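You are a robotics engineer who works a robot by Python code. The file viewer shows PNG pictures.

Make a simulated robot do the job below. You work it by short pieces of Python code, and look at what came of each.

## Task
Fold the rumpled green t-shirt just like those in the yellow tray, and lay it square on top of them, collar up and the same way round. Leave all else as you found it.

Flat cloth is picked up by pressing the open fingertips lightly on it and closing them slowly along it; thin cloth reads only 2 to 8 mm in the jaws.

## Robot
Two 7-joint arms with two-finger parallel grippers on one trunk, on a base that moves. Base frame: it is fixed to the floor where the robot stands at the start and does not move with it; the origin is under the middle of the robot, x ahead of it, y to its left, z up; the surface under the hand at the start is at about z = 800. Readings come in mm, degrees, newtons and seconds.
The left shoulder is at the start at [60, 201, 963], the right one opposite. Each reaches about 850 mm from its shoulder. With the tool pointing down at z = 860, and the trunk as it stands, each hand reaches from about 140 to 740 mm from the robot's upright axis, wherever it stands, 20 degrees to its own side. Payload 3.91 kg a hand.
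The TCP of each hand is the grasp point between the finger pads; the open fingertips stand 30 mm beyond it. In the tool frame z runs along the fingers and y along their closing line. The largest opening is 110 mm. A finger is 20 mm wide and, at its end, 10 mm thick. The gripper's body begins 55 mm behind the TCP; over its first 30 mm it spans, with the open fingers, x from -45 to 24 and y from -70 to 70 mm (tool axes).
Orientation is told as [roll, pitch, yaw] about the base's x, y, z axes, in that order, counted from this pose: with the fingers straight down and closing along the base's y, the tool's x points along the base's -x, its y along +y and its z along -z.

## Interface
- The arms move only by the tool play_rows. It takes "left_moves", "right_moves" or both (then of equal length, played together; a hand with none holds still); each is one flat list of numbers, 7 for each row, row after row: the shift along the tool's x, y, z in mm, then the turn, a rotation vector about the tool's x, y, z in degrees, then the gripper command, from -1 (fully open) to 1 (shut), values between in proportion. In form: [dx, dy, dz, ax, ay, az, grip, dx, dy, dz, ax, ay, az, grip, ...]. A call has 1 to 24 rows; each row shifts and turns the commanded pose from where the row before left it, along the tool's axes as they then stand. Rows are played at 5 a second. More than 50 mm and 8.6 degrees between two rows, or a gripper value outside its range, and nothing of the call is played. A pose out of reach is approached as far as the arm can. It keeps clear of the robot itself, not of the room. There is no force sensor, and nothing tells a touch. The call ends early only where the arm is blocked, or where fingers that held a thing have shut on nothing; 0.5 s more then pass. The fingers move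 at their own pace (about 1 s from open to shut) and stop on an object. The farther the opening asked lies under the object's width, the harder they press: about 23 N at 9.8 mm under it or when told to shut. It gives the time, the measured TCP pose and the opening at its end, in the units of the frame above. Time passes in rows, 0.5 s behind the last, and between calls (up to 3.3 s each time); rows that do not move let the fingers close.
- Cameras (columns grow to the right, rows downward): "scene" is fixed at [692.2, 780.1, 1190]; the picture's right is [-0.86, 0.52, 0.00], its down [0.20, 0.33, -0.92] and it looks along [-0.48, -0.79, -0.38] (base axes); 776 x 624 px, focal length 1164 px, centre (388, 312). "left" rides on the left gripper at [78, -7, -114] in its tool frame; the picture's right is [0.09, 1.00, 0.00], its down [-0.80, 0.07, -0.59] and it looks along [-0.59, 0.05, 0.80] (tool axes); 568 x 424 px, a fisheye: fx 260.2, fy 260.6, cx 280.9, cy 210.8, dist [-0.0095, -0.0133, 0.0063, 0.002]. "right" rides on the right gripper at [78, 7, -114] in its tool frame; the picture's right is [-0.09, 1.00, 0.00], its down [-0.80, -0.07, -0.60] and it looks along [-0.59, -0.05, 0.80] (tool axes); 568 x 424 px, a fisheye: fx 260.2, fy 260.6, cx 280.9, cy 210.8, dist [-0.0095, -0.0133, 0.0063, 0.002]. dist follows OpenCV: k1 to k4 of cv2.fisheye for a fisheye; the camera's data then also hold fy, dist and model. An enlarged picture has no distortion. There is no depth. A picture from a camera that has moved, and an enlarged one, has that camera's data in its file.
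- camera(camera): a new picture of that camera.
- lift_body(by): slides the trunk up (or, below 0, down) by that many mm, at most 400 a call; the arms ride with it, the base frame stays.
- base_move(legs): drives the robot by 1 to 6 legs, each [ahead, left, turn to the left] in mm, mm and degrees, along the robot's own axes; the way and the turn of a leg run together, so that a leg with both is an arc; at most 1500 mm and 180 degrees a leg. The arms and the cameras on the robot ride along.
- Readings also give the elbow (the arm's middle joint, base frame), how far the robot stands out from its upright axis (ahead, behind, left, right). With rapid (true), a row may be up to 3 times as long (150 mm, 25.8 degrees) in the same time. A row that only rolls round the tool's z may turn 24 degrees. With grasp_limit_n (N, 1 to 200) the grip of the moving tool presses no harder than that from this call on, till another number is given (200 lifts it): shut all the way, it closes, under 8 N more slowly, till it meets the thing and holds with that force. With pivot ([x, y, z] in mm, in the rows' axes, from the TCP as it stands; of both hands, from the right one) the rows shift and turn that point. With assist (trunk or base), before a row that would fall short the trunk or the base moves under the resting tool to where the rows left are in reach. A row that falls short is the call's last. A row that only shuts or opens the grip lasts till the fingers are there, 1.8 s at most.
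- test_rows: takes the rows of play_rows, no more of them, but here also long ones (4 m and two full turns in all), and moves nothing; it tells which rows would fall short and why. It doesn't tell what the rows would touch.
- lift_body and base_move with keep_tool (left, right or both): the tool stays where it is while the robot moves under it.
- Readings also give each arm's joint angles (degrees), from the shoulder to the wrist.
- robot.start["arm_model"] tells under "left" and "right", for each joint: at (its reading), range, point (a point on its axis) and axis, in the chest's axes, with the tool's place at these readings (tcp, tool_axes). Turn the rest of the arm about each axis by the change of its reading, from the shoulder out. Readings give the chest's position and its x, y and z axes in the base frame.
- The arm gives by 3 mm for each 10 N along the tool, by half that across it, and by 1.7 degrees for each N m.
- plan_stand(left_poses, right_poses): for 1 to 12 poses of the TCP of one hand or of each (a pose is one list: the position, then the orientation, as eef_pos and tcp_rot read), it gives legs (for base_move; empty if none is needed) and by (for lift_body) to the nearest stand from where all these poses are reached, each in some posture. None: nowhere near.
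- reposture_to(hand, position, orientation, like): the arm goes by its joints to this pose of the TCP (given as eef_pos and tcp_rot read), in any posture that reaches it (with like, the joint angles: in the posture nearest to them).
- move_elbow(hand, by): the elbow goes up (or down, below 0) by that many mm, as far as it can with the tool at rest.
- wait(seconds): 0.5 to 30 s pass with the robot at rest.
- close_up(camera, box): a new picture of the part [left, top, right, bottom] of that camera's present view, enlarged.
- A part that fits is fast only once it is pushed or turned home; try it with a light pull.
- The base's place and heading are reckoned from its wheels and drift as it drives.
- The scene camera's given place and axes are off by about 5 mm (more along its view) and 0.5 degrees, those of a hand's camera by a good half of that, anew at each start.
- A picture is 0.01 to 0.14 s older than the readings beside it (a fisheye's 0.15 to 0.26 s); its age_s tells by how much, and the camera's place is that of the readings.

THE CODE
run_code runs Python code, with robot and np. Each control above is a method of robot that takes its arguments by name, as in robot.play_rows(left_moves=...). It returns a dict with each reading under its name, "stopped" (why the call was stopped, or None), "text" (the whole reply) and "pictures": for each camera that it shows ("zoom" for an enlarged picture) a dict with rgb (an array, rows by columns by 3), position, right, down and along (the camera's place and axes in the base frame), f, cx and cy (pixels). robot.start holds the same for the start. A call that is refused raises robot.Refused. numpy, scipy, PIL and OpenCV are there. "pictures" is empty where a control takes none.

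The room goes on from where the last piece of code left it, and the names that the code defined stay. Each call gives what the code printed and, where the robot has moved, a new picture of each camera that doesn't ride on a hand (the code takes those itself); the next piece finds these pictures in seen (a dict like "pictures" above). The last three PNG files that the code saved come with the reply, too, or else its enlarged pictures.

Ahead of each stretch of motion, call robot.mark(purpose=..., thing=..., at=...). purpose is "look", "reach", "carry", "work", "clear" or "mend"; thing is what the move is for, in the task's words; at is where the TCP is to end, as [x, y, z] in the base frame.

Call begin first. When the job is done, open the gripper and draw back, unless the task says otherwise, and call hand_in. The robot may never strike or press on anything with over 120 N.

Request:
begin()

```text
The code runs in /workdir/runs/start0.
clock: 0.0
left_eef_pos: [325.0, 402.3, 973.1]
left_tcp_rot: [0.0, 0.0, 0.0]
left_opening: 110.0
left_joint angles: [22.1, -3.0, -1.2, 105.2, -19.6, 70.6, -17.9]
left_elbow: [44.0, 311.0, 1283.0]
right_eef_pos: [307.1, 31.7, 974.3]
right_tcp_rot: [0.0, 0.1, 0.1]
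right_opening: 110.0
right_joint angles: [-22.8, 26.7, 35.0, 103.8, -26.8, 73.7, 69.2]
right_elbow: [200.0, -250.0, 1267.0]
trunk travel left (down, up): [-407.0, 183.0]
robot x, y, heading: [-2.1, -0.0, -0.2]
stands out: [370.0, 290.0, 470.0, 320.0]
chest position: [1.1, 0.8, 963.1]
chest axes: [[1.0, 0.0, -0.0011], [0.0, 1.0, -0.0008], [0.0011, 0.0008, 1.0]]
at 0 s; pictures: scene
```

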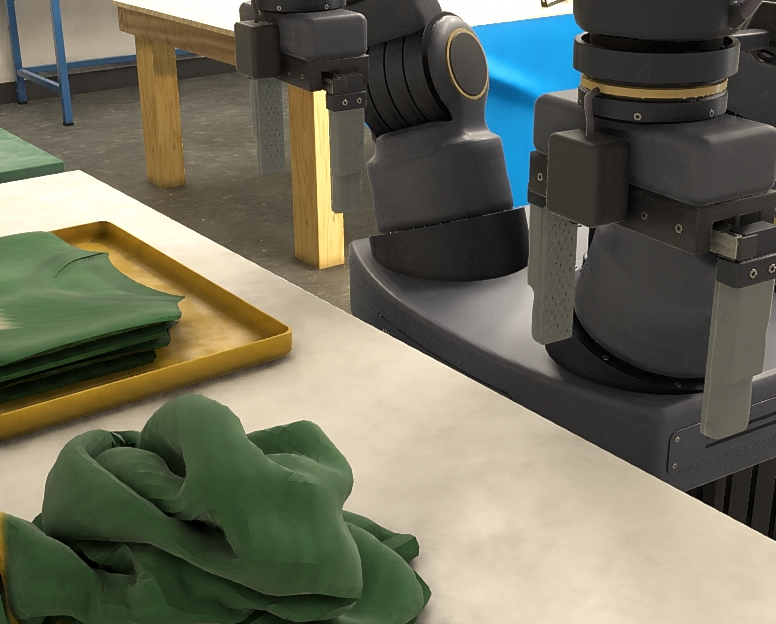

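```python
from PIL import Image
import json
print(robot.start.keys())
print(robot.start['arm_model'])
for c in ['left','right']:
    r=robot.camera(camera=c)
    p=r['pictures'][c]
    print({k:v for k,v in p.items() if k!='rgb'})
    Image.fromarray(p['rgb']).resize((1136,848),Image.LANCZOS).save(c+'.png')
print(r['text'])
```

```text
dict_keys(['stopped', 'text', 'clock', 'left_eef_pos', 'left_tcp_rot', 'left_opening', 'left_joint angles', 'left_elbow', 'right_eef_pos', 'right_tcp_rot', 'right_opening', 'right_joint angles', 'right_elbow', 'trunk travel left (down, up)', 'robot x, y, heading', 'stands out', 'chest position', 'chest axes', 'pictures', 'arm_model'])
{'left': {'at': [22.08, -2.96, -1.22, 105.24, -19.58, 70.57, -17.92], 'range': [[-129.0, 129.0], [-84.0, 118.0], [-147.0, 147.0], [2.0, 152.0], [-164.0, 164.0], [-115.0, 115.0], [-172.0, 172.0]], 'point': [[59.1, 145.6, -150.8], [58.9, 200.6, 0.5], [53.9, 233.4, 96.3], [42.3, 309.9, 319.9], [132.0, 338.9, 286.8], [322.5, 400.5, 216.6], [322.6, 400.6, 146.6]], 'axis': [[-0.0011, 0.3421, 0.9397], [-0.3755, 0.8707, -0.3175], [0.049, -0.3234, -0.945], [-0.3952, 0.8626, -0.3157], [-0.8979, -0.2902, 0.331], [-0.3074, 0.9516, 0.0006], [-0.0015, -0.0011, 1.0]], 'slides': [False, False, False, False, False, False, False], 'tcp': [322.8, 400.7, 11.6], 'tool_axes': [[-1.0, 0.0003, -0.0015], [0.0003, 1.0, 0.0011], [0.0015, 0.0011, -1.0]]}, 'right': {'at': [-22.82, 26.71, 35.04, 103.82, -26.79, 73.67, 69.23], 'range': [[-129.0, 129.0], [-84.0, 118.0], [-147.0, 147.0], [2.0, 152.0], [-164.0, 164.0], [-115.0, 115.0], [-172.0, 172.0]], 'point': [[59.1, -146.9, -151.0], [58.9, -202.2, 0.1], [100.8, -216.7, 91.3], [198.6, -250.6, 304.1], [232.5, -160.9, 276.2], [304.6, 29.7, 217.1], [304.7, 29.8, 147.1]], 'axis': [[0.0011, 0.3437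, -0.9391], [-0.3882, 0.8656, 0.3163], [0.4133, -0.1433, 0.8993], [-0.7907, 0.4333, 0.4325], [0.3397, 0.8983, -0.2787], [-0.9354, 0.3536, -0.0005], [0.0014, 0.0023, -1.0]], 'slides': [False, False, False, False, False, False, False], 'tcp': [304.9, 30.1, 12.1], 'tool_axes': [[-1.0, -0.0011, -0.0014], [-0.0011, 1.0, 0.0023], [0.0014, 0.0023, -1.0]]}}
{'position': array([ 246.7,  395.3, 1086.6]), 'right': array([-8.720e-02,  9.961e-01, -8.000e-04]), 'down': array([0.8007, 0.0705, 0.5949]), 'along': array([ 0.5926,  0.0512, -0.8039]), 'f': 260.2, 'cx': 280.9, 'cy': 210.8, 'fy': 260.6, 'dist': array([-0.0095, -0.0133,  0.0063,  0.002 ]), 'model': 'fisheye', 'age_s': 0.223}
{'position': array([ 229.1,   38.6, 1086.7]), 'right': array([8.740e-02, 9.962e-01, 4.000e-04]), 'down': array([ 0.8008, -0.0705,  0.5948]), 'along': array([ 0.5925, -0.0517, -0.8039]), 'f': 260.2, 'cx': 280.9, 'cy': 210.8, 'fy': 260.6, 'dist': array([-0.0095, -0.0133,  0.0063,  0.002 ]), 'model': 'fisheye', 'age_s': 0.257}
taken
at 0 s; pictures: left.png, right.png
```

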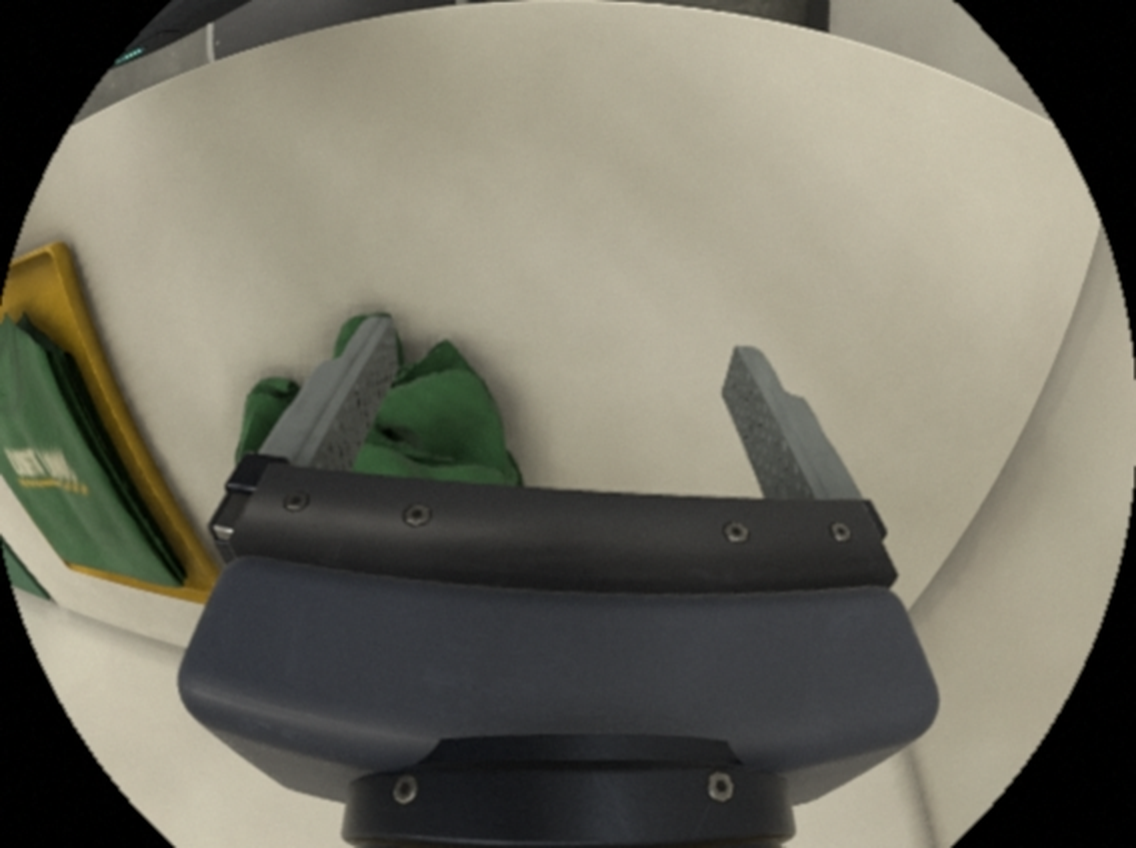

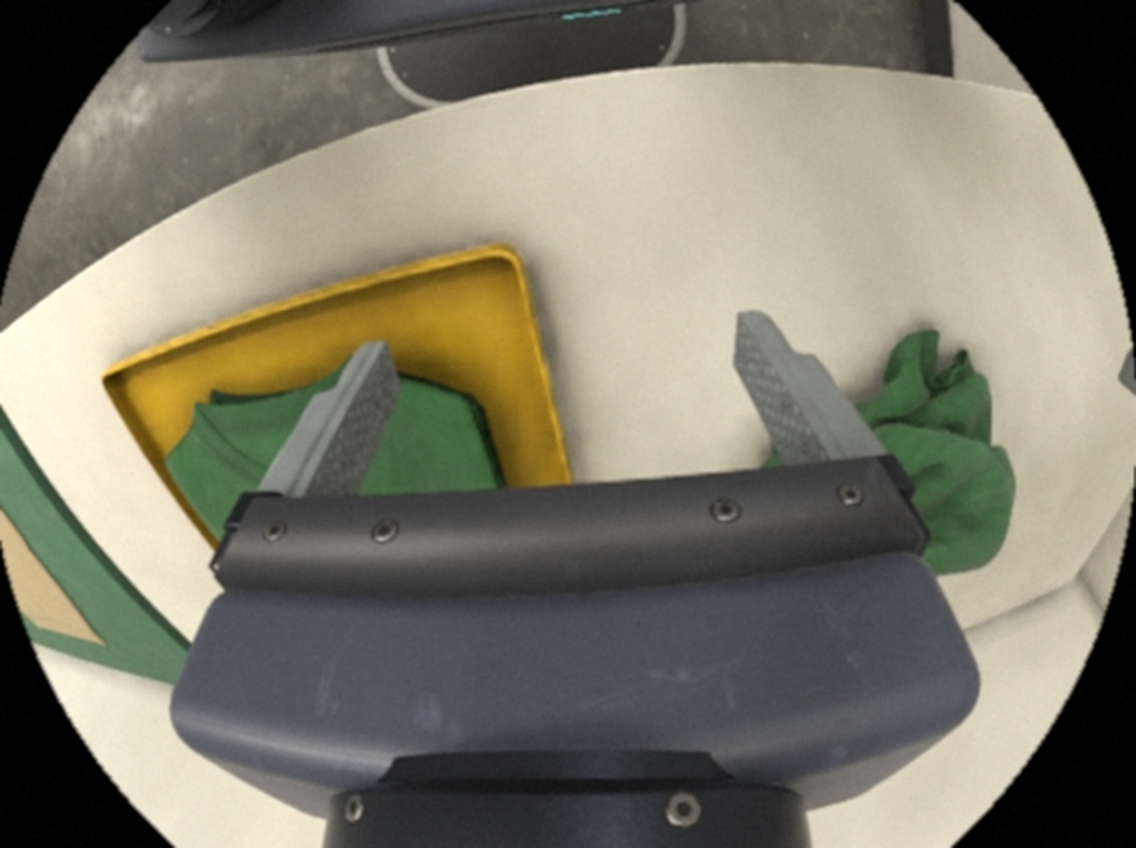

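```python
import cv2
from scipy.spatial.transform import Rotation as Rot
from PIL import ImageDraw
def proj(p,P):
    P=np.asarray(P,float); d=P-np.asarray(p['position'])
    x=d@np.asarray(p['right']); y=d@np.asarray(p['down']); z=d@np.asarray(p['along'])
    if p.get('model')=='fisheye':
        r=np.hypot(x,y)+1e-9; th=np.arctan2(r,z); k=p['dist']
        td=th*(1+k[0]*th**2+k[1]*th**4+k[2]*th**6+k[3]*th**8)
        u=p['f']*td*x/r+p['cx']; v=p['fy']*td*y/r+p['cy']
        u=np.where(th>1.35,-1e4,u)
    else:
        zz=np.where(z>1,z,1e-3)
        u=p['f']*x/zz+p['cx']; v=p.get('fy',p['f'])*y/zz+p['cy']
    return np.stack([u,v],-1)
def ray(p,u,v):
    a=(u-p['cx'])/p['f']; b=(v-p['cy'])/p.get('fy',p['f'])
    if p.get('model')=='fisheye':
        td=np.hypot(a,b)+1e-12; k=p['dist']; th=td
        for i in range(20):
            th=td/(1+k[0]*th**2+k[1]*th**4+k[2]*th**6+k[3]*th**8)
        d=np.array([np.sin(th)*a/td,np.sin(th)*b/td,np.cos(th)])
    else:
        d=np.array([a,b,1.]); d/=np.linalg.norm(d)
    return d[0]*np.asarray(p['right'])+d[1]*np.asarray(p['down'])+d[2]*np.asarray(p['along'])
def hit(p,u,v,z=800):
    d=ray(p,u,v); o=np.asarray(p['position']); return o+d*(z-o[2])/d[2]
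def tri(*obs):
    A=np.zeros((3,3));b=np.zeros(3)
    for p,u,v in obs:
        d=ray(p,u,v);M=np.eye(3)-np.outer(d,d);A+=M;b+=M@np.asarray(p['position'])
    X=np.linalg.solve(A,b)
    return X,[float(np.linalg.norm(np.cross(X-np.asarray(p['position']),ray(p,u,v)))) for p,u,v in obs]
def ortho(p,z=800,xr=(0,900),yr=(-500,900),s=0.8,grid=100):
    # picture: up = +x, left = +y
    xs=np.arange(xr[1],xr[0],-1/s); ys=np.arange(yr[1],yr[0],-1/s)
    Y,X=np.meshgrid(ys,xs); P=np.stack([X,Y,np.full_like(X,z)],-1)
    uv=proj(p,P).astype(np.float32)
    im=cv2.remap(p['rgb'],uv[...,0],uv[...,1],cv2.INTER_CUBIC)
    im=Image.fromarray(im); d=ImageDraw.Draw(im)
    if grid:
        for x in range(int(np.ceil(xr[0]/grid))*grid,xr[1]+1,grid):
            for y in range(int(np.ceil(yr[0]/grid))*grid,yr[1]+1,grid):
                u=(yr[1]-y)*s; v=(xr[1]-x)*s
                d.line([u-4,v,u+4,v],fill=(255,0,0)); d.line([u,v-4,u,v+4],fill=(255,0,0))
            d.text((2,(xr[1]-x)*s-10),str(x),fill=(255,0,255))
        for y in range(int(np.ceil(yr[0]/grid))*grid,yr[1]+1,grid):
            d.text(((yr[1]-y)*s+2,2),str(y),fill=(255,0,255))
    return im
def cam(c): return robot.camera(camera=c)['pictures'][c]
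L0=cam('left');R0=cam('right');S0=cam('scene')
ortho(L0).save('a.png');ortho(R0).save('b.png');ortho(S0).save('c.png')
```

```text
at 0 s; pictures: a.png, b.png, c.png
```

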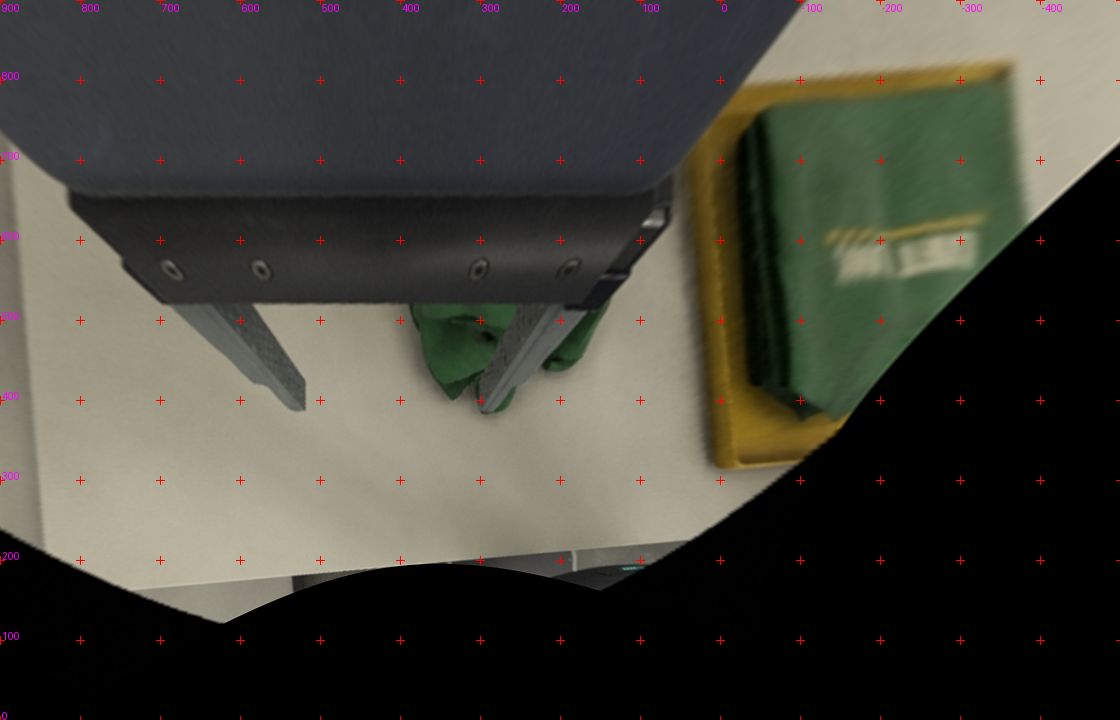

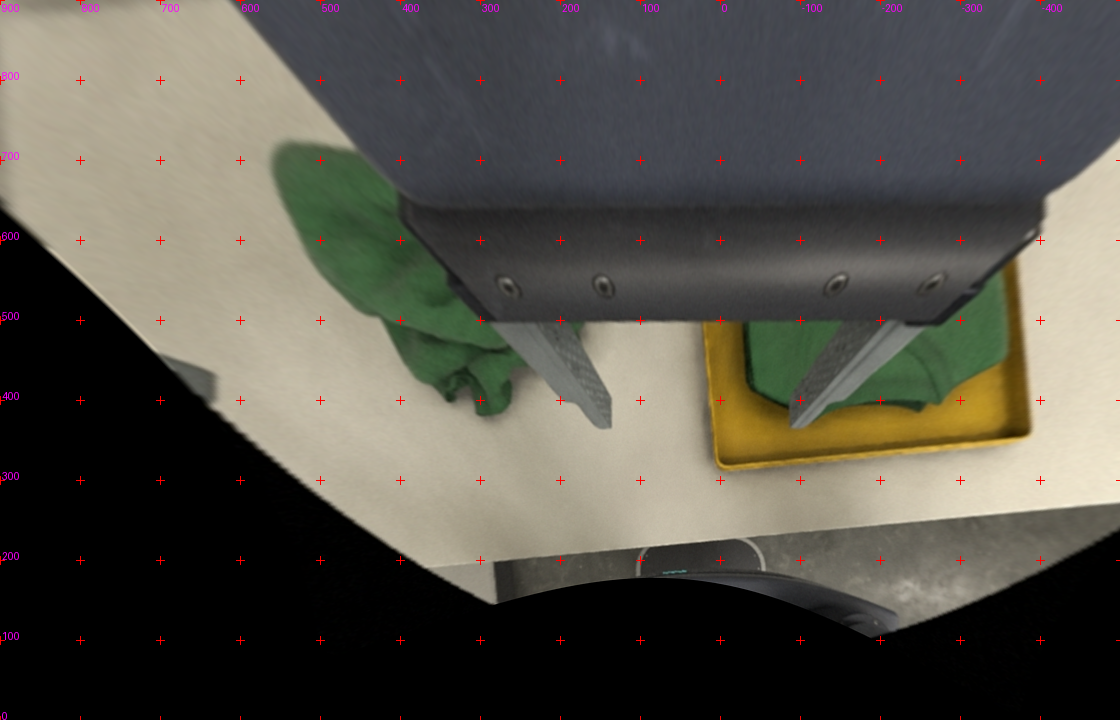

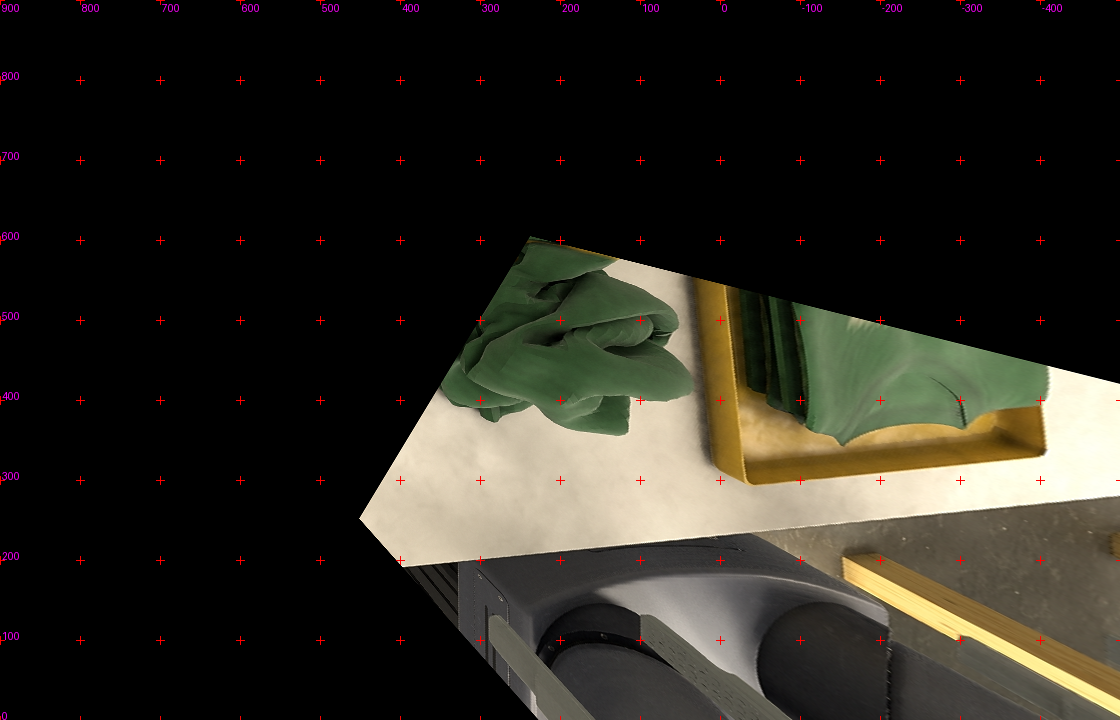

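```python
def zoom(c,box,name=None):
    p=robot.close_up(camera=c,box=list(box))['pictures']['zoom']
    if name: Image.fromarray(p['rgb']).save(name)
    return p
z1=zoom('scene',[0,190,320,447],'a.png')
z2=zoom('left',[0,110,140,330],'b.png')
z3=zoom('scene',[0,370,440,624],'c.png')
print(z1['rgb'].shape,z2['rgb'].shape,{k:v for k,v in z2.items() if k!='rgb'})
```

```text
(624, 776, 3) (568, 568, 3) {'position': array([ 246.7,  395.3, 1086.6]), 'right': array([-8.720e-02,  9.961e-01, -8.000e-04]), 'down': array([0.8007, 0.0705, 0.5949]), 'along': array([ 0.5926,  0.0512, -0.8039]), 'f': 132.4, 'cx': 283.8, 'cy': 283.8, 'age_s': 0.223}
at 0 s; pictures: a.png, b.png, c.png
```

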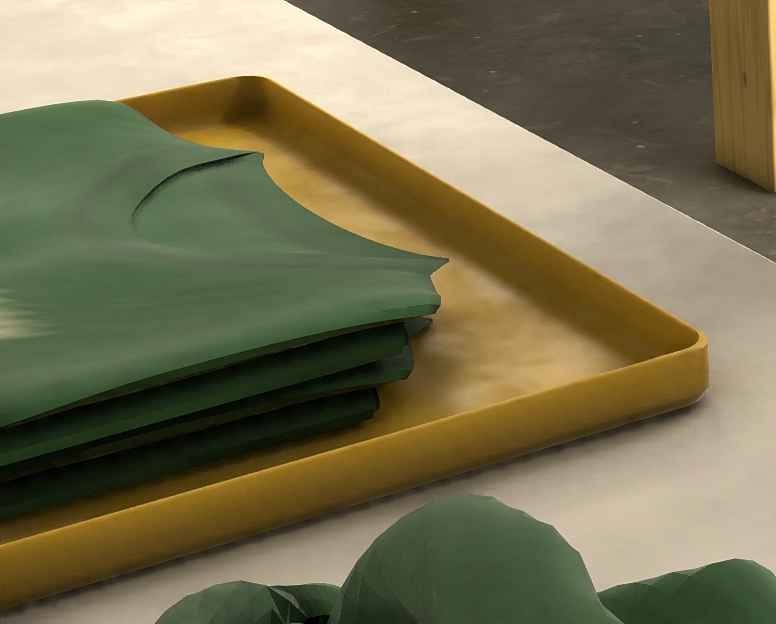

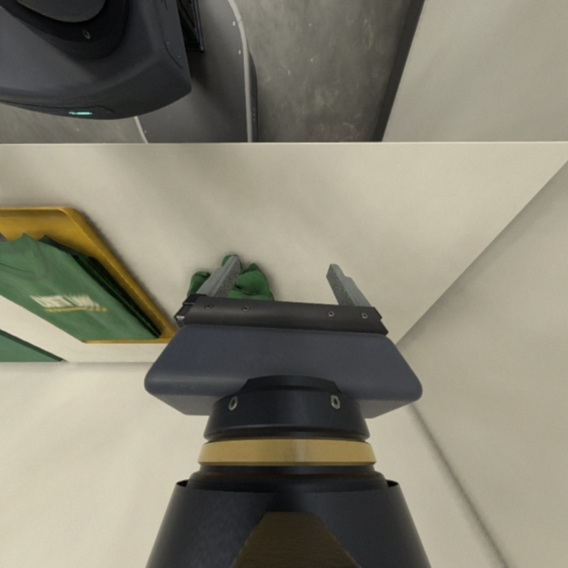

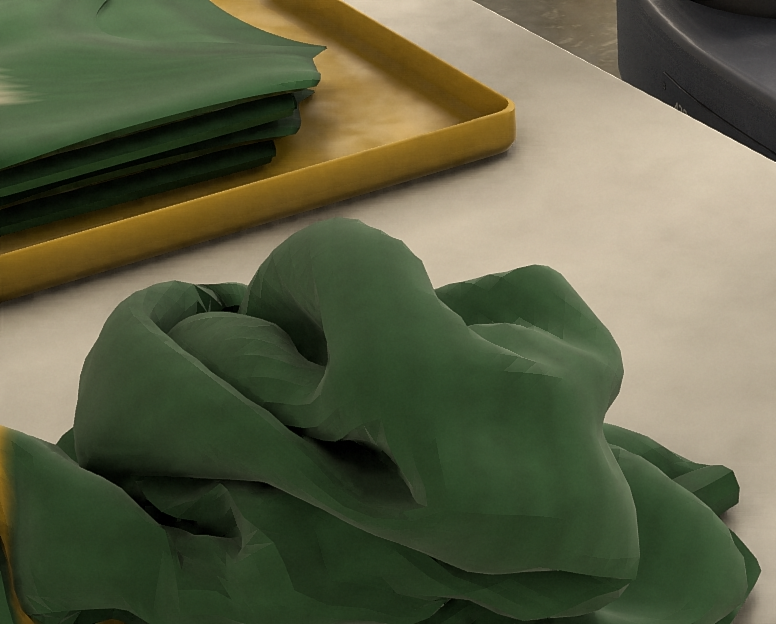

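```python
z1=zoom('right',[50,150,190,280],'a.png')
z2=zoom('left',[0,150,110,310],'b.png')
ortho(L0,z=800,xr=(100,1200),yr=(-900,1000),s=0.55).save('c.png')
for z in (z1,z2):print(z['rgb'].shape,{k:v for k,v in z.items() if k!='rgb'})
# table corners
print('left cam', hit(L0,1103/2,225/2),hit(L0,910/2,608/2),hit(L0,50/2,598/2),hit(L0,180/2,648/2))
print('right cam', hit(R0,1078/2,582/2),hit(R0,970/2,628/2),hit(R0,170/2,683/2),hit(R0,35/2,645/2),hit(R0,190/2,640/2))
print('scene',hit(S0,78,171),hit(S0,776,540))
```

```text
(568, 568, 3) {'position': array([ 229.1,   38.6, 1086.7]), 'right': array([8.740e-02, 9.962e-01, 4.000e-04]), 'down': array([ 0.8008, -0.0705,  0.5948]), 'along': array([ 0.5925, -0.0517, -0.8039]), 'f': 602.2, 'cx': 787.4, 'cy': 268.4, 'age_s': 0.257}
(568, 568, 3) {'position': array([ 246.7,  395.3, 1086.6]), 'right': array([-8.720e-02,  9.961e-01, -8.000e-04]), 'down': array([0.8007, 0.0705, 0.5949]), 'along': array([ 0.5926,  0.0512, -0.8039]), 'f': 132.4, 'cx': 283.8, 'cy': 283.8, 'age_s': 0.223}
left cam [212.26571869 851.08464635 800.        ] [718.62182488 891.67920326 800.        ] [ 993.69780398 -585.22777366  800.        ] [ 984.02579608 -183.18065119  800.        ]
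right cam [902.99396167 963.08356364 800.        ] [916.25971756 648.08884987 800.        ] [1052.63092453 -866.58352399  800.        ] [ 1157.16097061 -1689.25758586   800.        ] [ 812.96250042 -597.72630214  800.        ]
scene [ 296.52137426 -613.60798955  800.        ] [190.71104374 396.99911826 800.        ]
at 0 s; pictures: a.png, b.png, c.png
```

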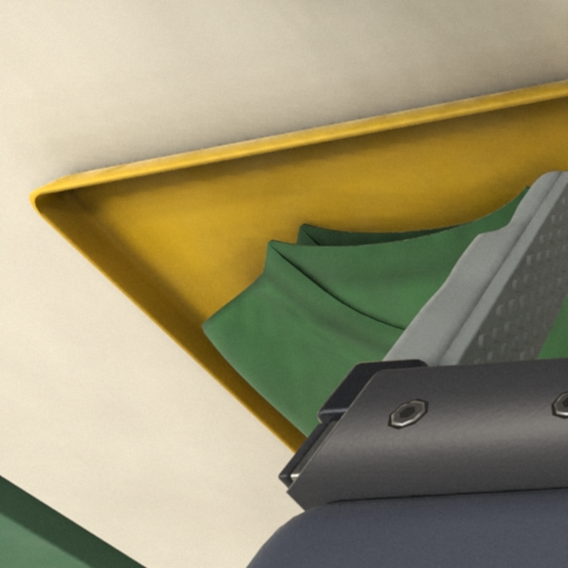

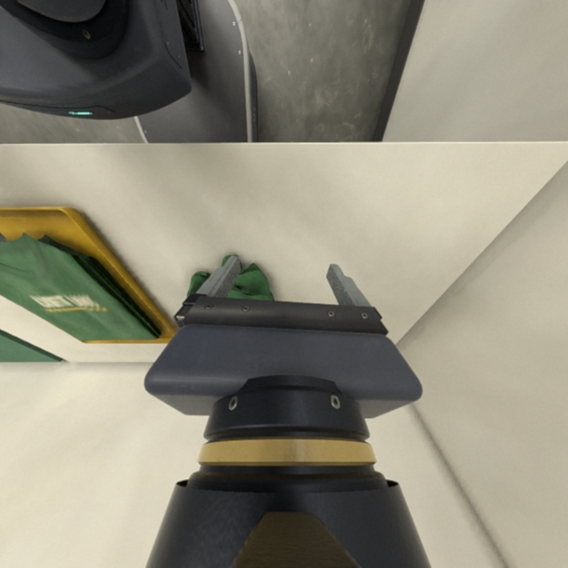

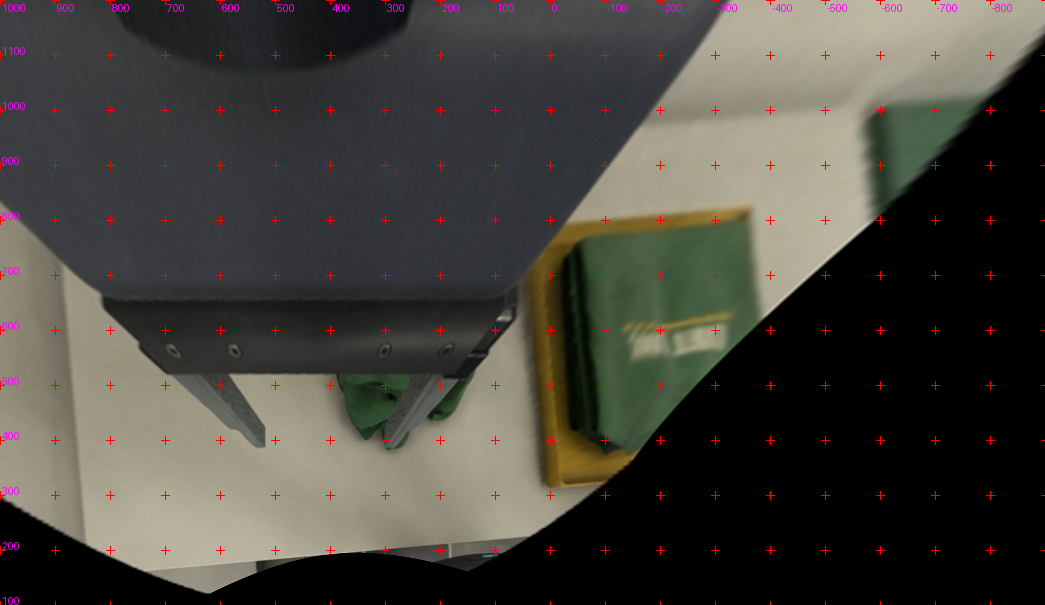

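```python
print('collar R',tri((S0,108,253),(z1,270,241)))
print('collar L',tri((S0,185,296.5),(L0,7/2,315/2)))
print('shoulder R',tri((S0,45,231.5),(z1,203,325)))
print('tray near R',tri((S0,103,221.5),(z1,33,198)))
print('tray near L',tri((S0,290,327),(R0,512/2,246/2),(L0,60/2,243/2)))
ortho(L0,z=850,xr=(250,850),yr=(-400,100),s=1.5,grid=50).save('a.png')
ortho(R0,z=850,xr=(250,850),yr=(-400,100),s=1.5,grid=50).save('b.png')
ortho(S0,z=850,xr=(250,850),yr=(-400,100),s=1.5,grid=50).save('c.png')
```

```text
collar R (array([ 381.12710276, -248.23642239,  820.87611381]), [1.894210994744476, 1.8942944181904366])
collar L (array([365.03503047, -91.70777402, 825.28184922]), [0.1988606145295797, 0.1903834585906941])
shoulder R (array([ 423.55559212, -304.04945298,  834.09290122]), [2.2021505048428063, 2.2023143086099957])
tray near R (array([ 348.83743539, -360.16256628,  815.25358992]), [1.496545253426197, 1.496560868179102])
tray near L (array([312.65636627,   5.4561417 , 814.1463337 ]), [6.764015036435286, 2.43217189416525, 6.910362468772436])
at 0 s; pictures: a.png, b.png, c.png
```

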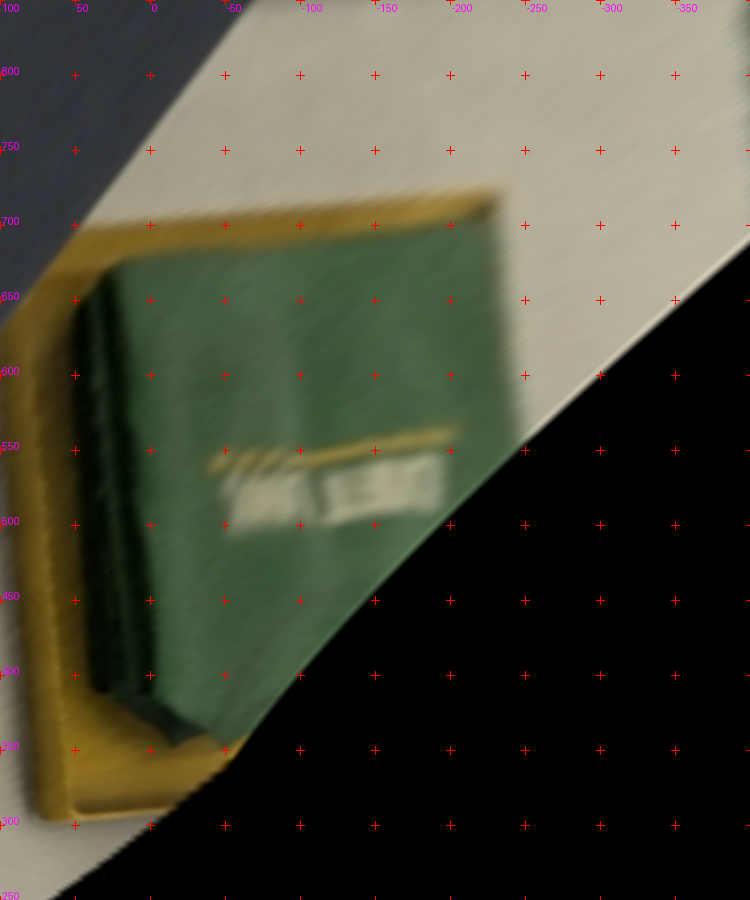

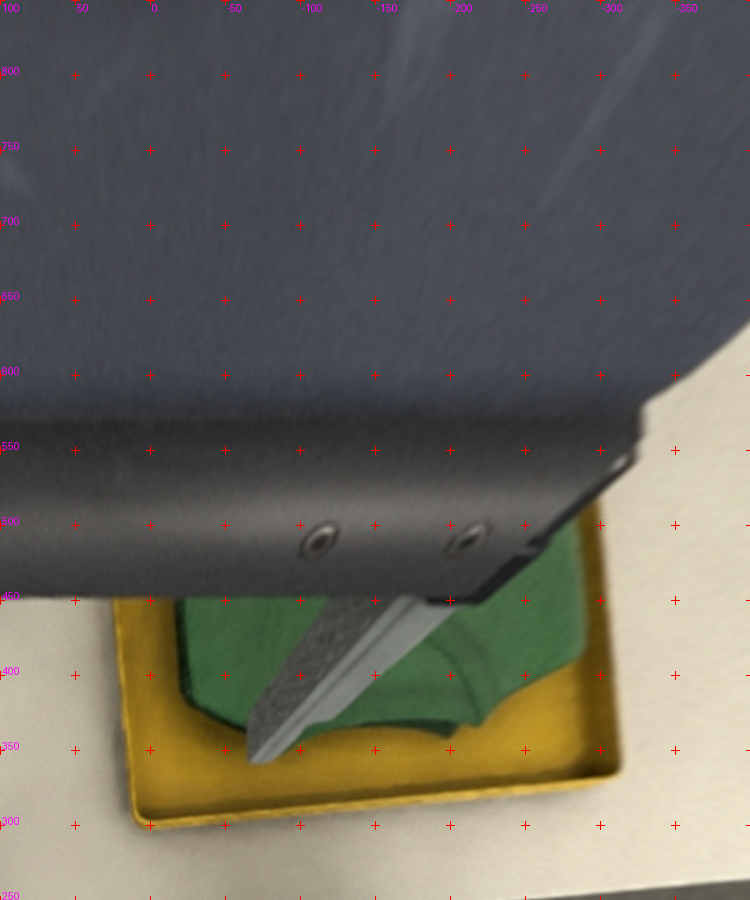

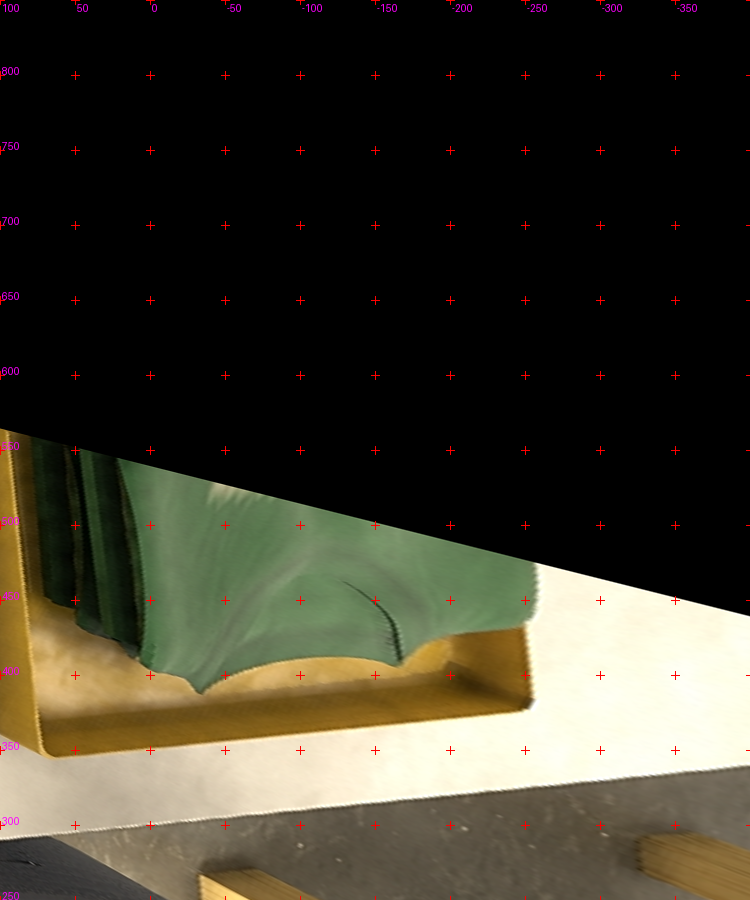

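```python
print('LED',tri((R0,592/2,14/2),(L0,128/2,55/2)))
TH=np.radians(6.0)
RT=Rot.from_euler('z',TH).as_matrix()
def T2B(p): return RT@np.asarray(p,float)
def B2T(p): return RT.T@np.asarray(p,float)
Rd=np.diag([-1.,1,-1])
def rpy2R(r): return Rot.from_euler('xyz',r,degrees=True).as_matrix()@Rd
def R2rpy(R): return Rot.from_matrix(R@Rd.T).as_euler('xyz',degrees=True)
def RTab(roll=0,pitch=0,yaw=0): return RT@rpy2R([roll,pitch,yaw])
ST=dict(robot.start); GR={'left':-1.,'right':-1.}
def upd(r):
    for k,v in r.items():
        if k not in('pictures','text'): ST[k]=v
    return r
def pose(h): return np.array(ST[h+'_eef_pos'],float),rpy2R(ST[h+'_tcp_rot'])
def show():
    for h in('left','right'):
        p,R=pose(h)
        print(h,'T',B2T(p).round(1),'rpyT',R2rpy(RT.T@R).round(1),'open',ST[h+'_opening'],'J',ST[h+'_joint angles'],'elbT',B2T(ST[h+'_elbow']).round())
    b=ST['robot x, y, heading']
    print('baseT',B2T([b[0],b[1],0])[:2].round(1),b[2],'chest z',ST['chest position'][2],'out',ST['stands out'],'t',ST['clock'],'stopped',ST['stopped'])
def mark(purpose,thing,atT): robot.mark(purpose=purpose,thing=thing,at=[float(x) for x in T2B(atT)])
def orthoT(p,z=800,ur=(150,1000),vr=(-100,850),s=1.0,grid=100):
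    us=np.arange(ur[1],ur[0],-1/s); vs=np.arange(vr[1],vr[0],-1/s)
    V,U=np.meshgrid(vs,us); P=np.stack([U,V,np.full_like(U,z)],-1)@RT.T
    uv=proj(p,P).astype(np.float32)
    im=Image.fromarray(cv2.remap(p['rgb'],uv[...,0],uv[...,1],cv2.INTER_CUBIC)); d=ImageDraw.Draw(im)
    if grid:
        for x in range(int(np.ceil(ur[0]/grid))*grid,ur[1]+1,grid):
            for y in range(int(np.ceil(vr[0]/grid))*grid,vr[1]+1,grid):
                a=(vr[1]-y)*s; b=(ur[1]-x)*s
                d.line([a-3,b,a+3,b],fill=(255,0,0)); d.line([a,b-3,a,b+3],fill=(255,0,0))
            d.text((2,(ur[1]-x)*s-10),str(x),fill=(255,0,255))
        for y in range(int(np.ceil(vr[0]/grid))*grid,vr[1]+1,grid):
            d.text(((vr[1]-y)*s+2,2),str(y),fill=(255,0,255))
    return im
show()
print(B2T(hit(L0,210/2,63/2)),B2T(hit(L0,830/2,32/2)),B2T(hit(L0,1040/2,113/2)),B2T(hit(R0,100/2,265/2)),B2T(hit(R0,500/2,92/2)),B2T(hit(R0,950/2,77/2)))
```

```text
LED (array([179.94515347,  61.05252527, 751.13598298]), [0.8856407128521729, 0.8855228498688765])
left T [365.3 366.1 973.1] rpyT [ 0.  0. -6.] open 110.0 J [22.1, -3.0, -1.2, 105.2, -19.6, 70.6, -17.9] elbT [  76.  305. 1283.]
right T [ 3.087e+02 -6.000e-01  9.743e+02] rpyT [-0.   0.1 -5.9] open 110.0 J [-22.8, 26.7, 35.0, 103.8, -26.8, 73.7, 69.2] elbT [ 173. -270. 1267.]
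baseT [-2.1  0.2] -0.2 chest z 963.1 out [370.0, 290.0, 470.0, 320.0] t 0.0 stopped None
[231.67480589 159.90230308 800.        ] [235.05521091 515.54736524 800.        ] [236.74034408 701.87208375 800.        ] [ 225.82825872 -345.2400149   800.        ] [225.23017868 -16.86141423 800.        ] [227.06789963 259.10685489 800.        ]
at 0 s; pictures: none, as the robot has not moved
```

```python
mark('look','rumpled green t-shirt and stack',[365,366,1150])
upd(robot.lift_body(by=175)); show()
L1=cam('left');R1=cam('right')
Image.fromarray(L1['rgb']).rotate(180).resize((1136,848),Image.LANCZOS).save('a.png')
Image.fromarray(R1['rgb']).rotate(180).resize((1136,848),Image.LANCZOS).save('b.png')
```

```text
left T [ 365.3  366.2 1147.6] rpyT [-0.1  0.1 -6. ] open 110.0 J [21.9, -2.9, -1.4, 105.2, -19.6, 70.7, -17.9] elbT [  76.  305. 1457.]
right T [ 3.0880e+02 -7.0000e-01  1.1484e+03] rpyT [-0.   0.1 -5.9] open 110.0 J [-23.0, 26.7, 34.8, 103.9, -26.7, 73.6, 69.1] elbT [ 173. -269. 1442.]
baseT [-2.1  0.2] -0.2 chest z 1137.7 out [370.0, 290.0, 470.0, 320.0] t 2.7 stopped None
at 3 s; pictures: scene, a.png, b.png
```

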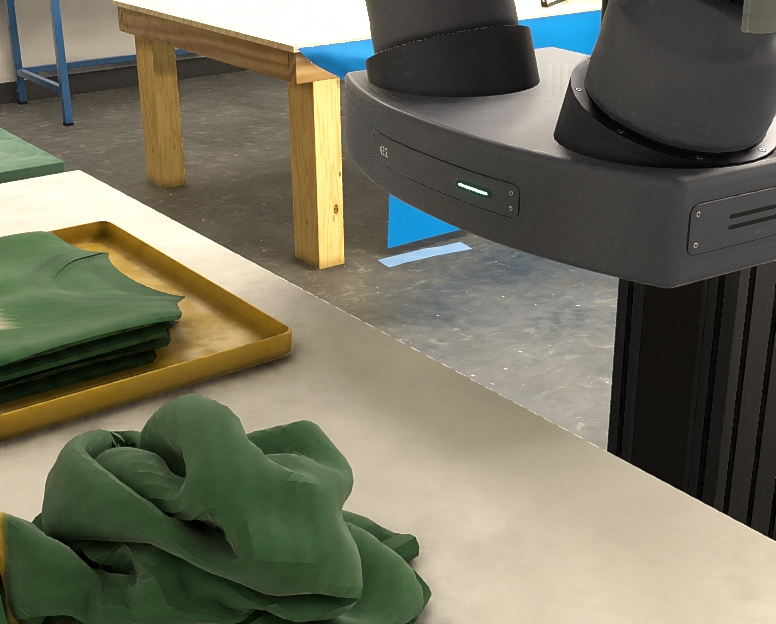

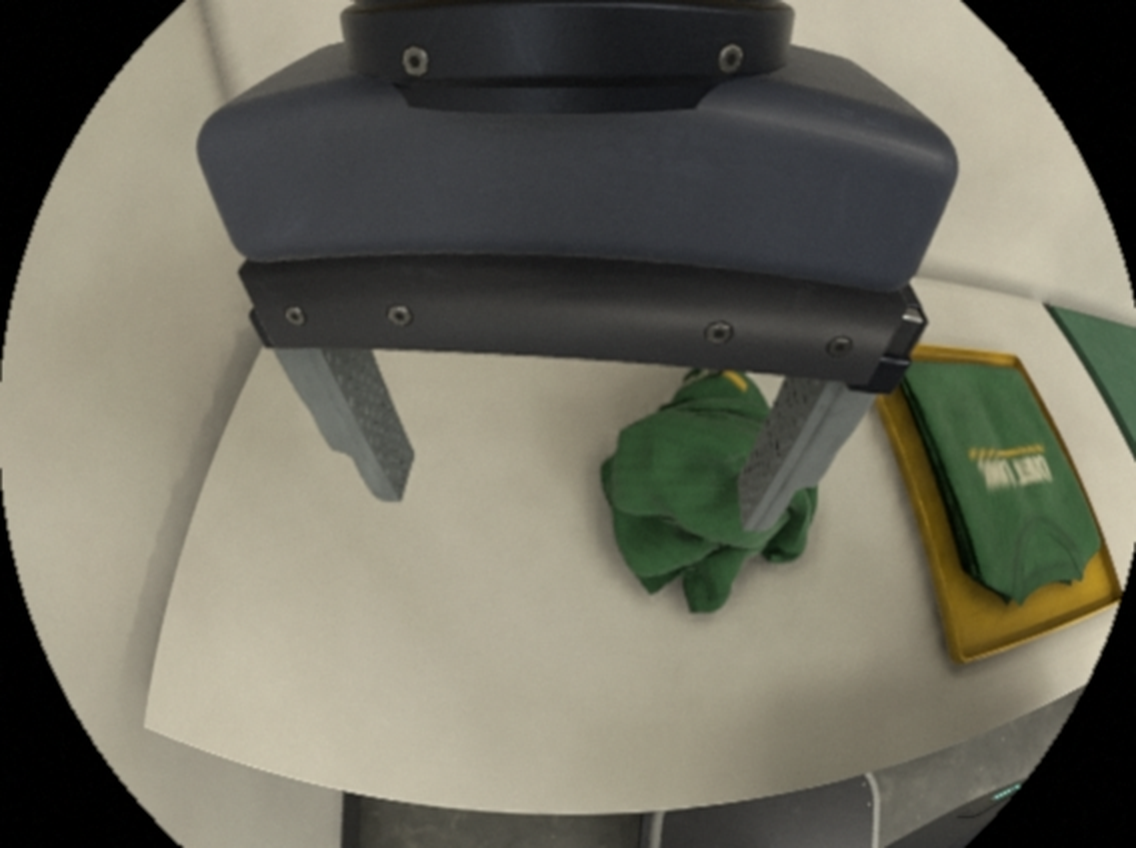

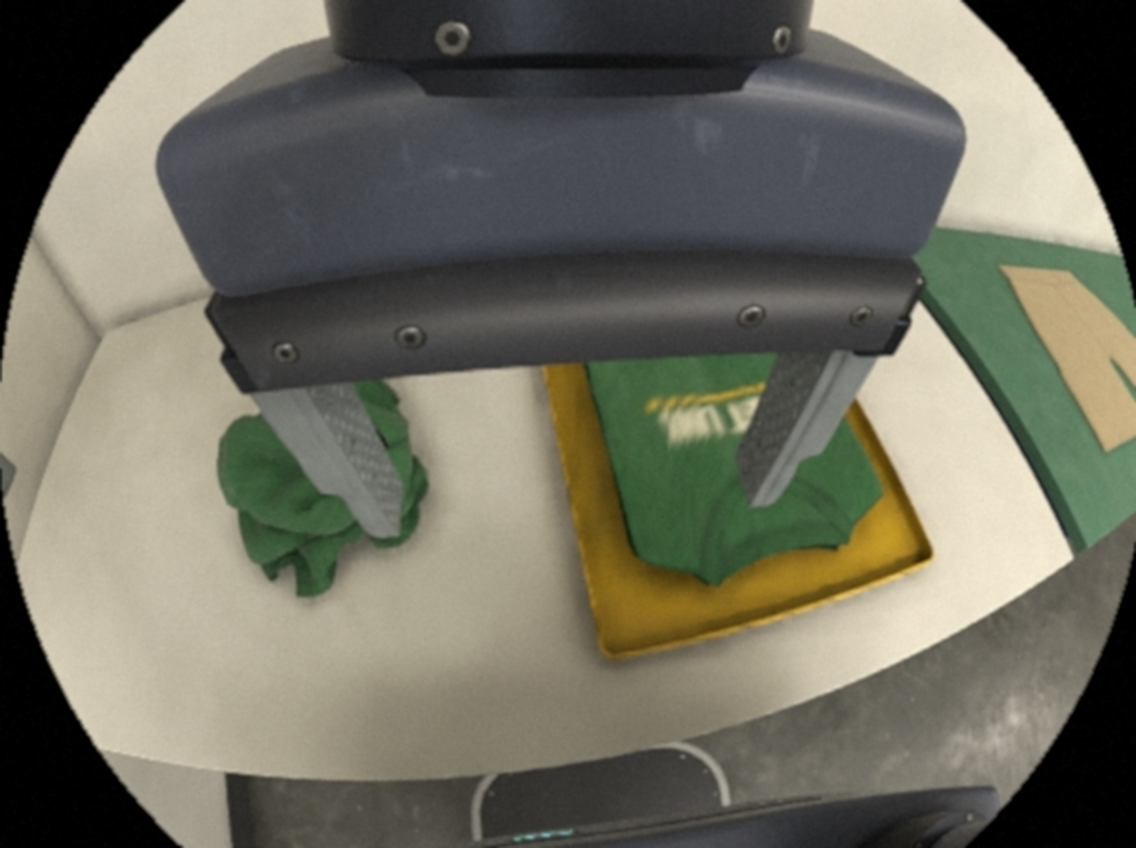

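```python
def zoomT(c,pT,half,name=None,rot=True,base=None,scale=1.6):
    b=base or cam(c); uv=proj(b,T2B(pT)); H,W=b['rgb'].shape[:2]
    box=[max(0,uv[0]-half),max(0,uv[1]-half),min(W,uv[0]+half),min(H,uv[1]+half)]
    p=robot.close_up(camera=c,box=[int(round(x)) for x in box])['pictures']['zoom']
    if name: savep(p,name,rot and c!='scene',scale if c!='scene' else 1)
    return p
def savep(p,name,rot=True,scale=1.6,gam=0.8):
    a=(255*(p['rgb']/255.)**gam).astype(np.uint8)
    im=Image.fromarray(a)
    if rot: im=im.rotate(180)
    im.resize((int(im.width*scale),int(im.height*scale)),Image.LANCZOS).save(name)
    p['_rot']=rot;p['_s']=scale
def px(p,a,b):
    H,W=p['rgb'].shape[:2]; s=p.get('_s',1)
    u,v=(a+.5)/s-.5,(b+.5)/s-.5
    if p.get('_rot'): u,v=W-1-u,H-1-v
    return p,u,v
def hT(p,a,b,z=800): return B2T(hit(*px(p,a,b),z)).round(1)
def triT(*obs):
    X,e=tri(*[px(*o) for o in obs]); return B2T(X).round(1),np.round(e,1)
zl=zoomT('left',[530,235,840],70,'a.png')
zr=zoomT('right',[530,235,840],65,'b.png')
orthoT(L1,z=830,ur=(280,800),vr=(-420,0),s=1.8,grid=50).save('c.png')
```

```text
at 3 s; pictures: a.png, b.png, c.png
```

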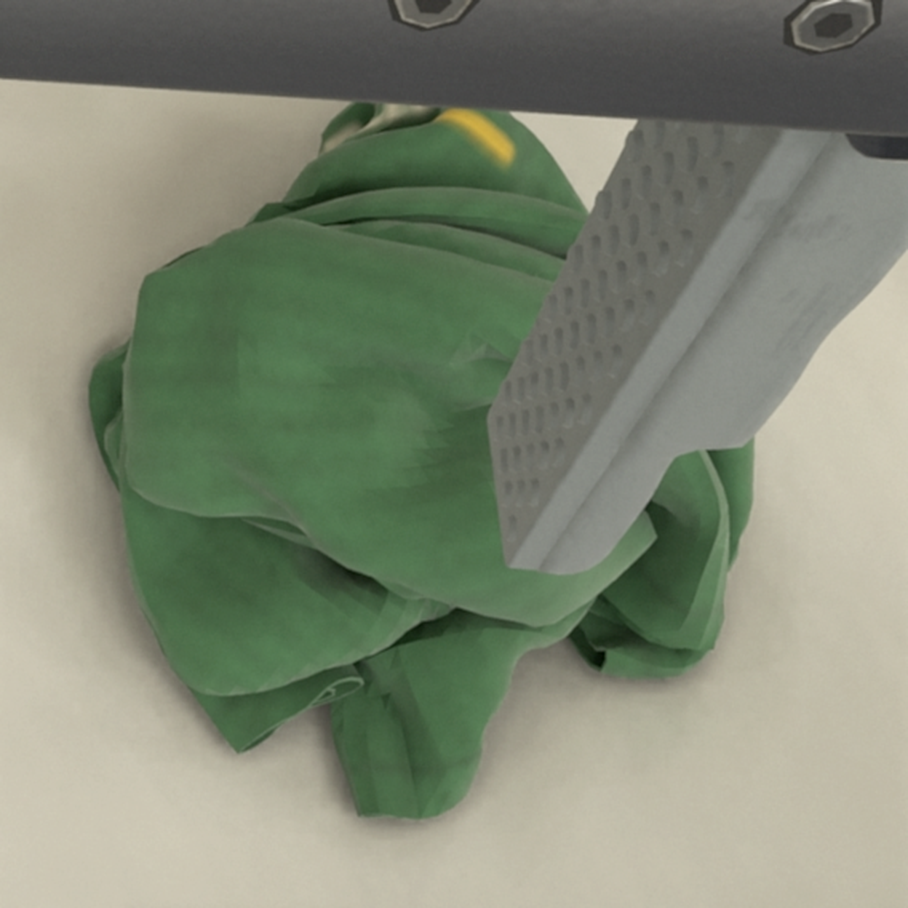

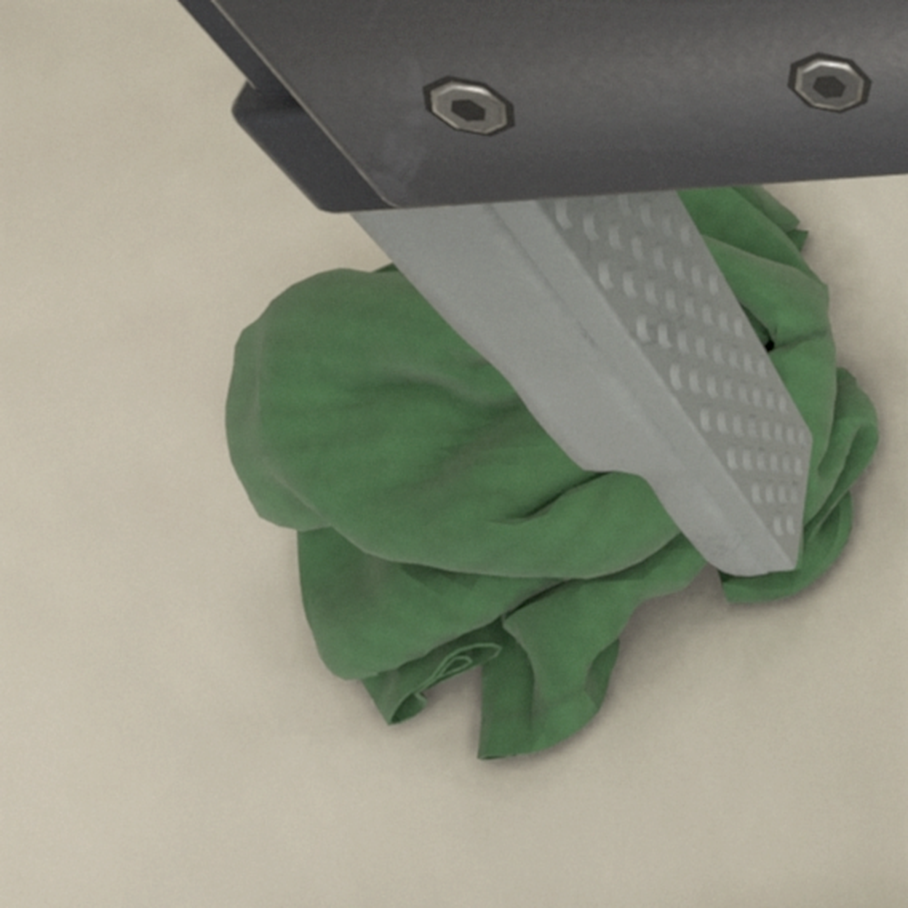

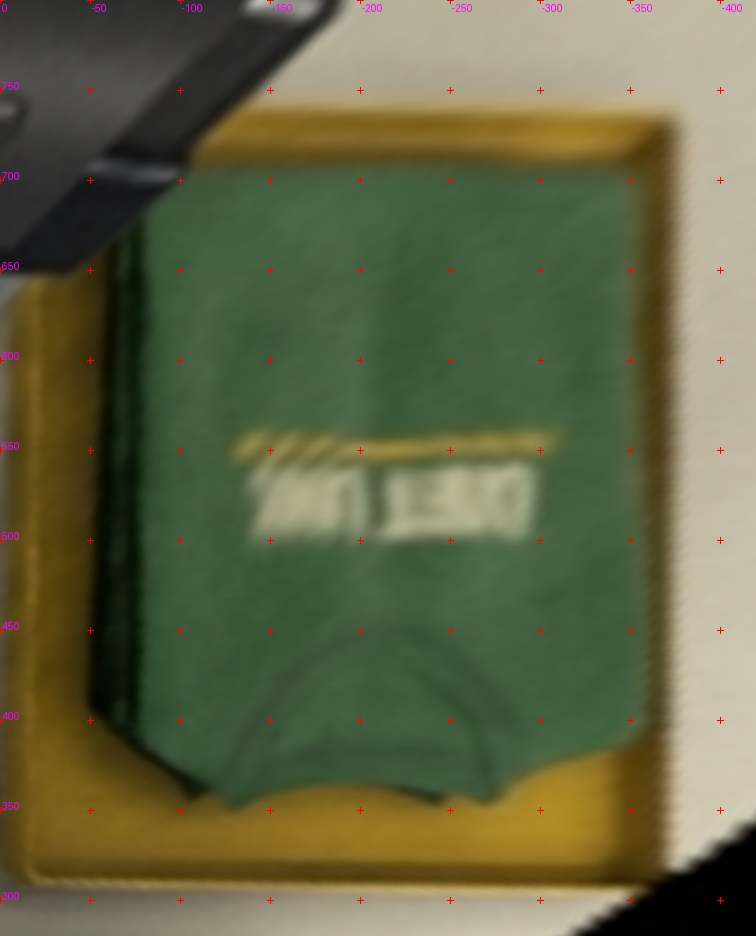

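```python
zs1=zoomT('left',[500,-130,820],60,'a.png')
zs2=zoomT('right',[470,-200,825],85,'b.png')
zs3=zoom('scene',[0,280,200,440]); savep(zs3,'c.png',False,1,0.5)
```

```text
at 3 s; pictures: a.png, b.png, c.png
```

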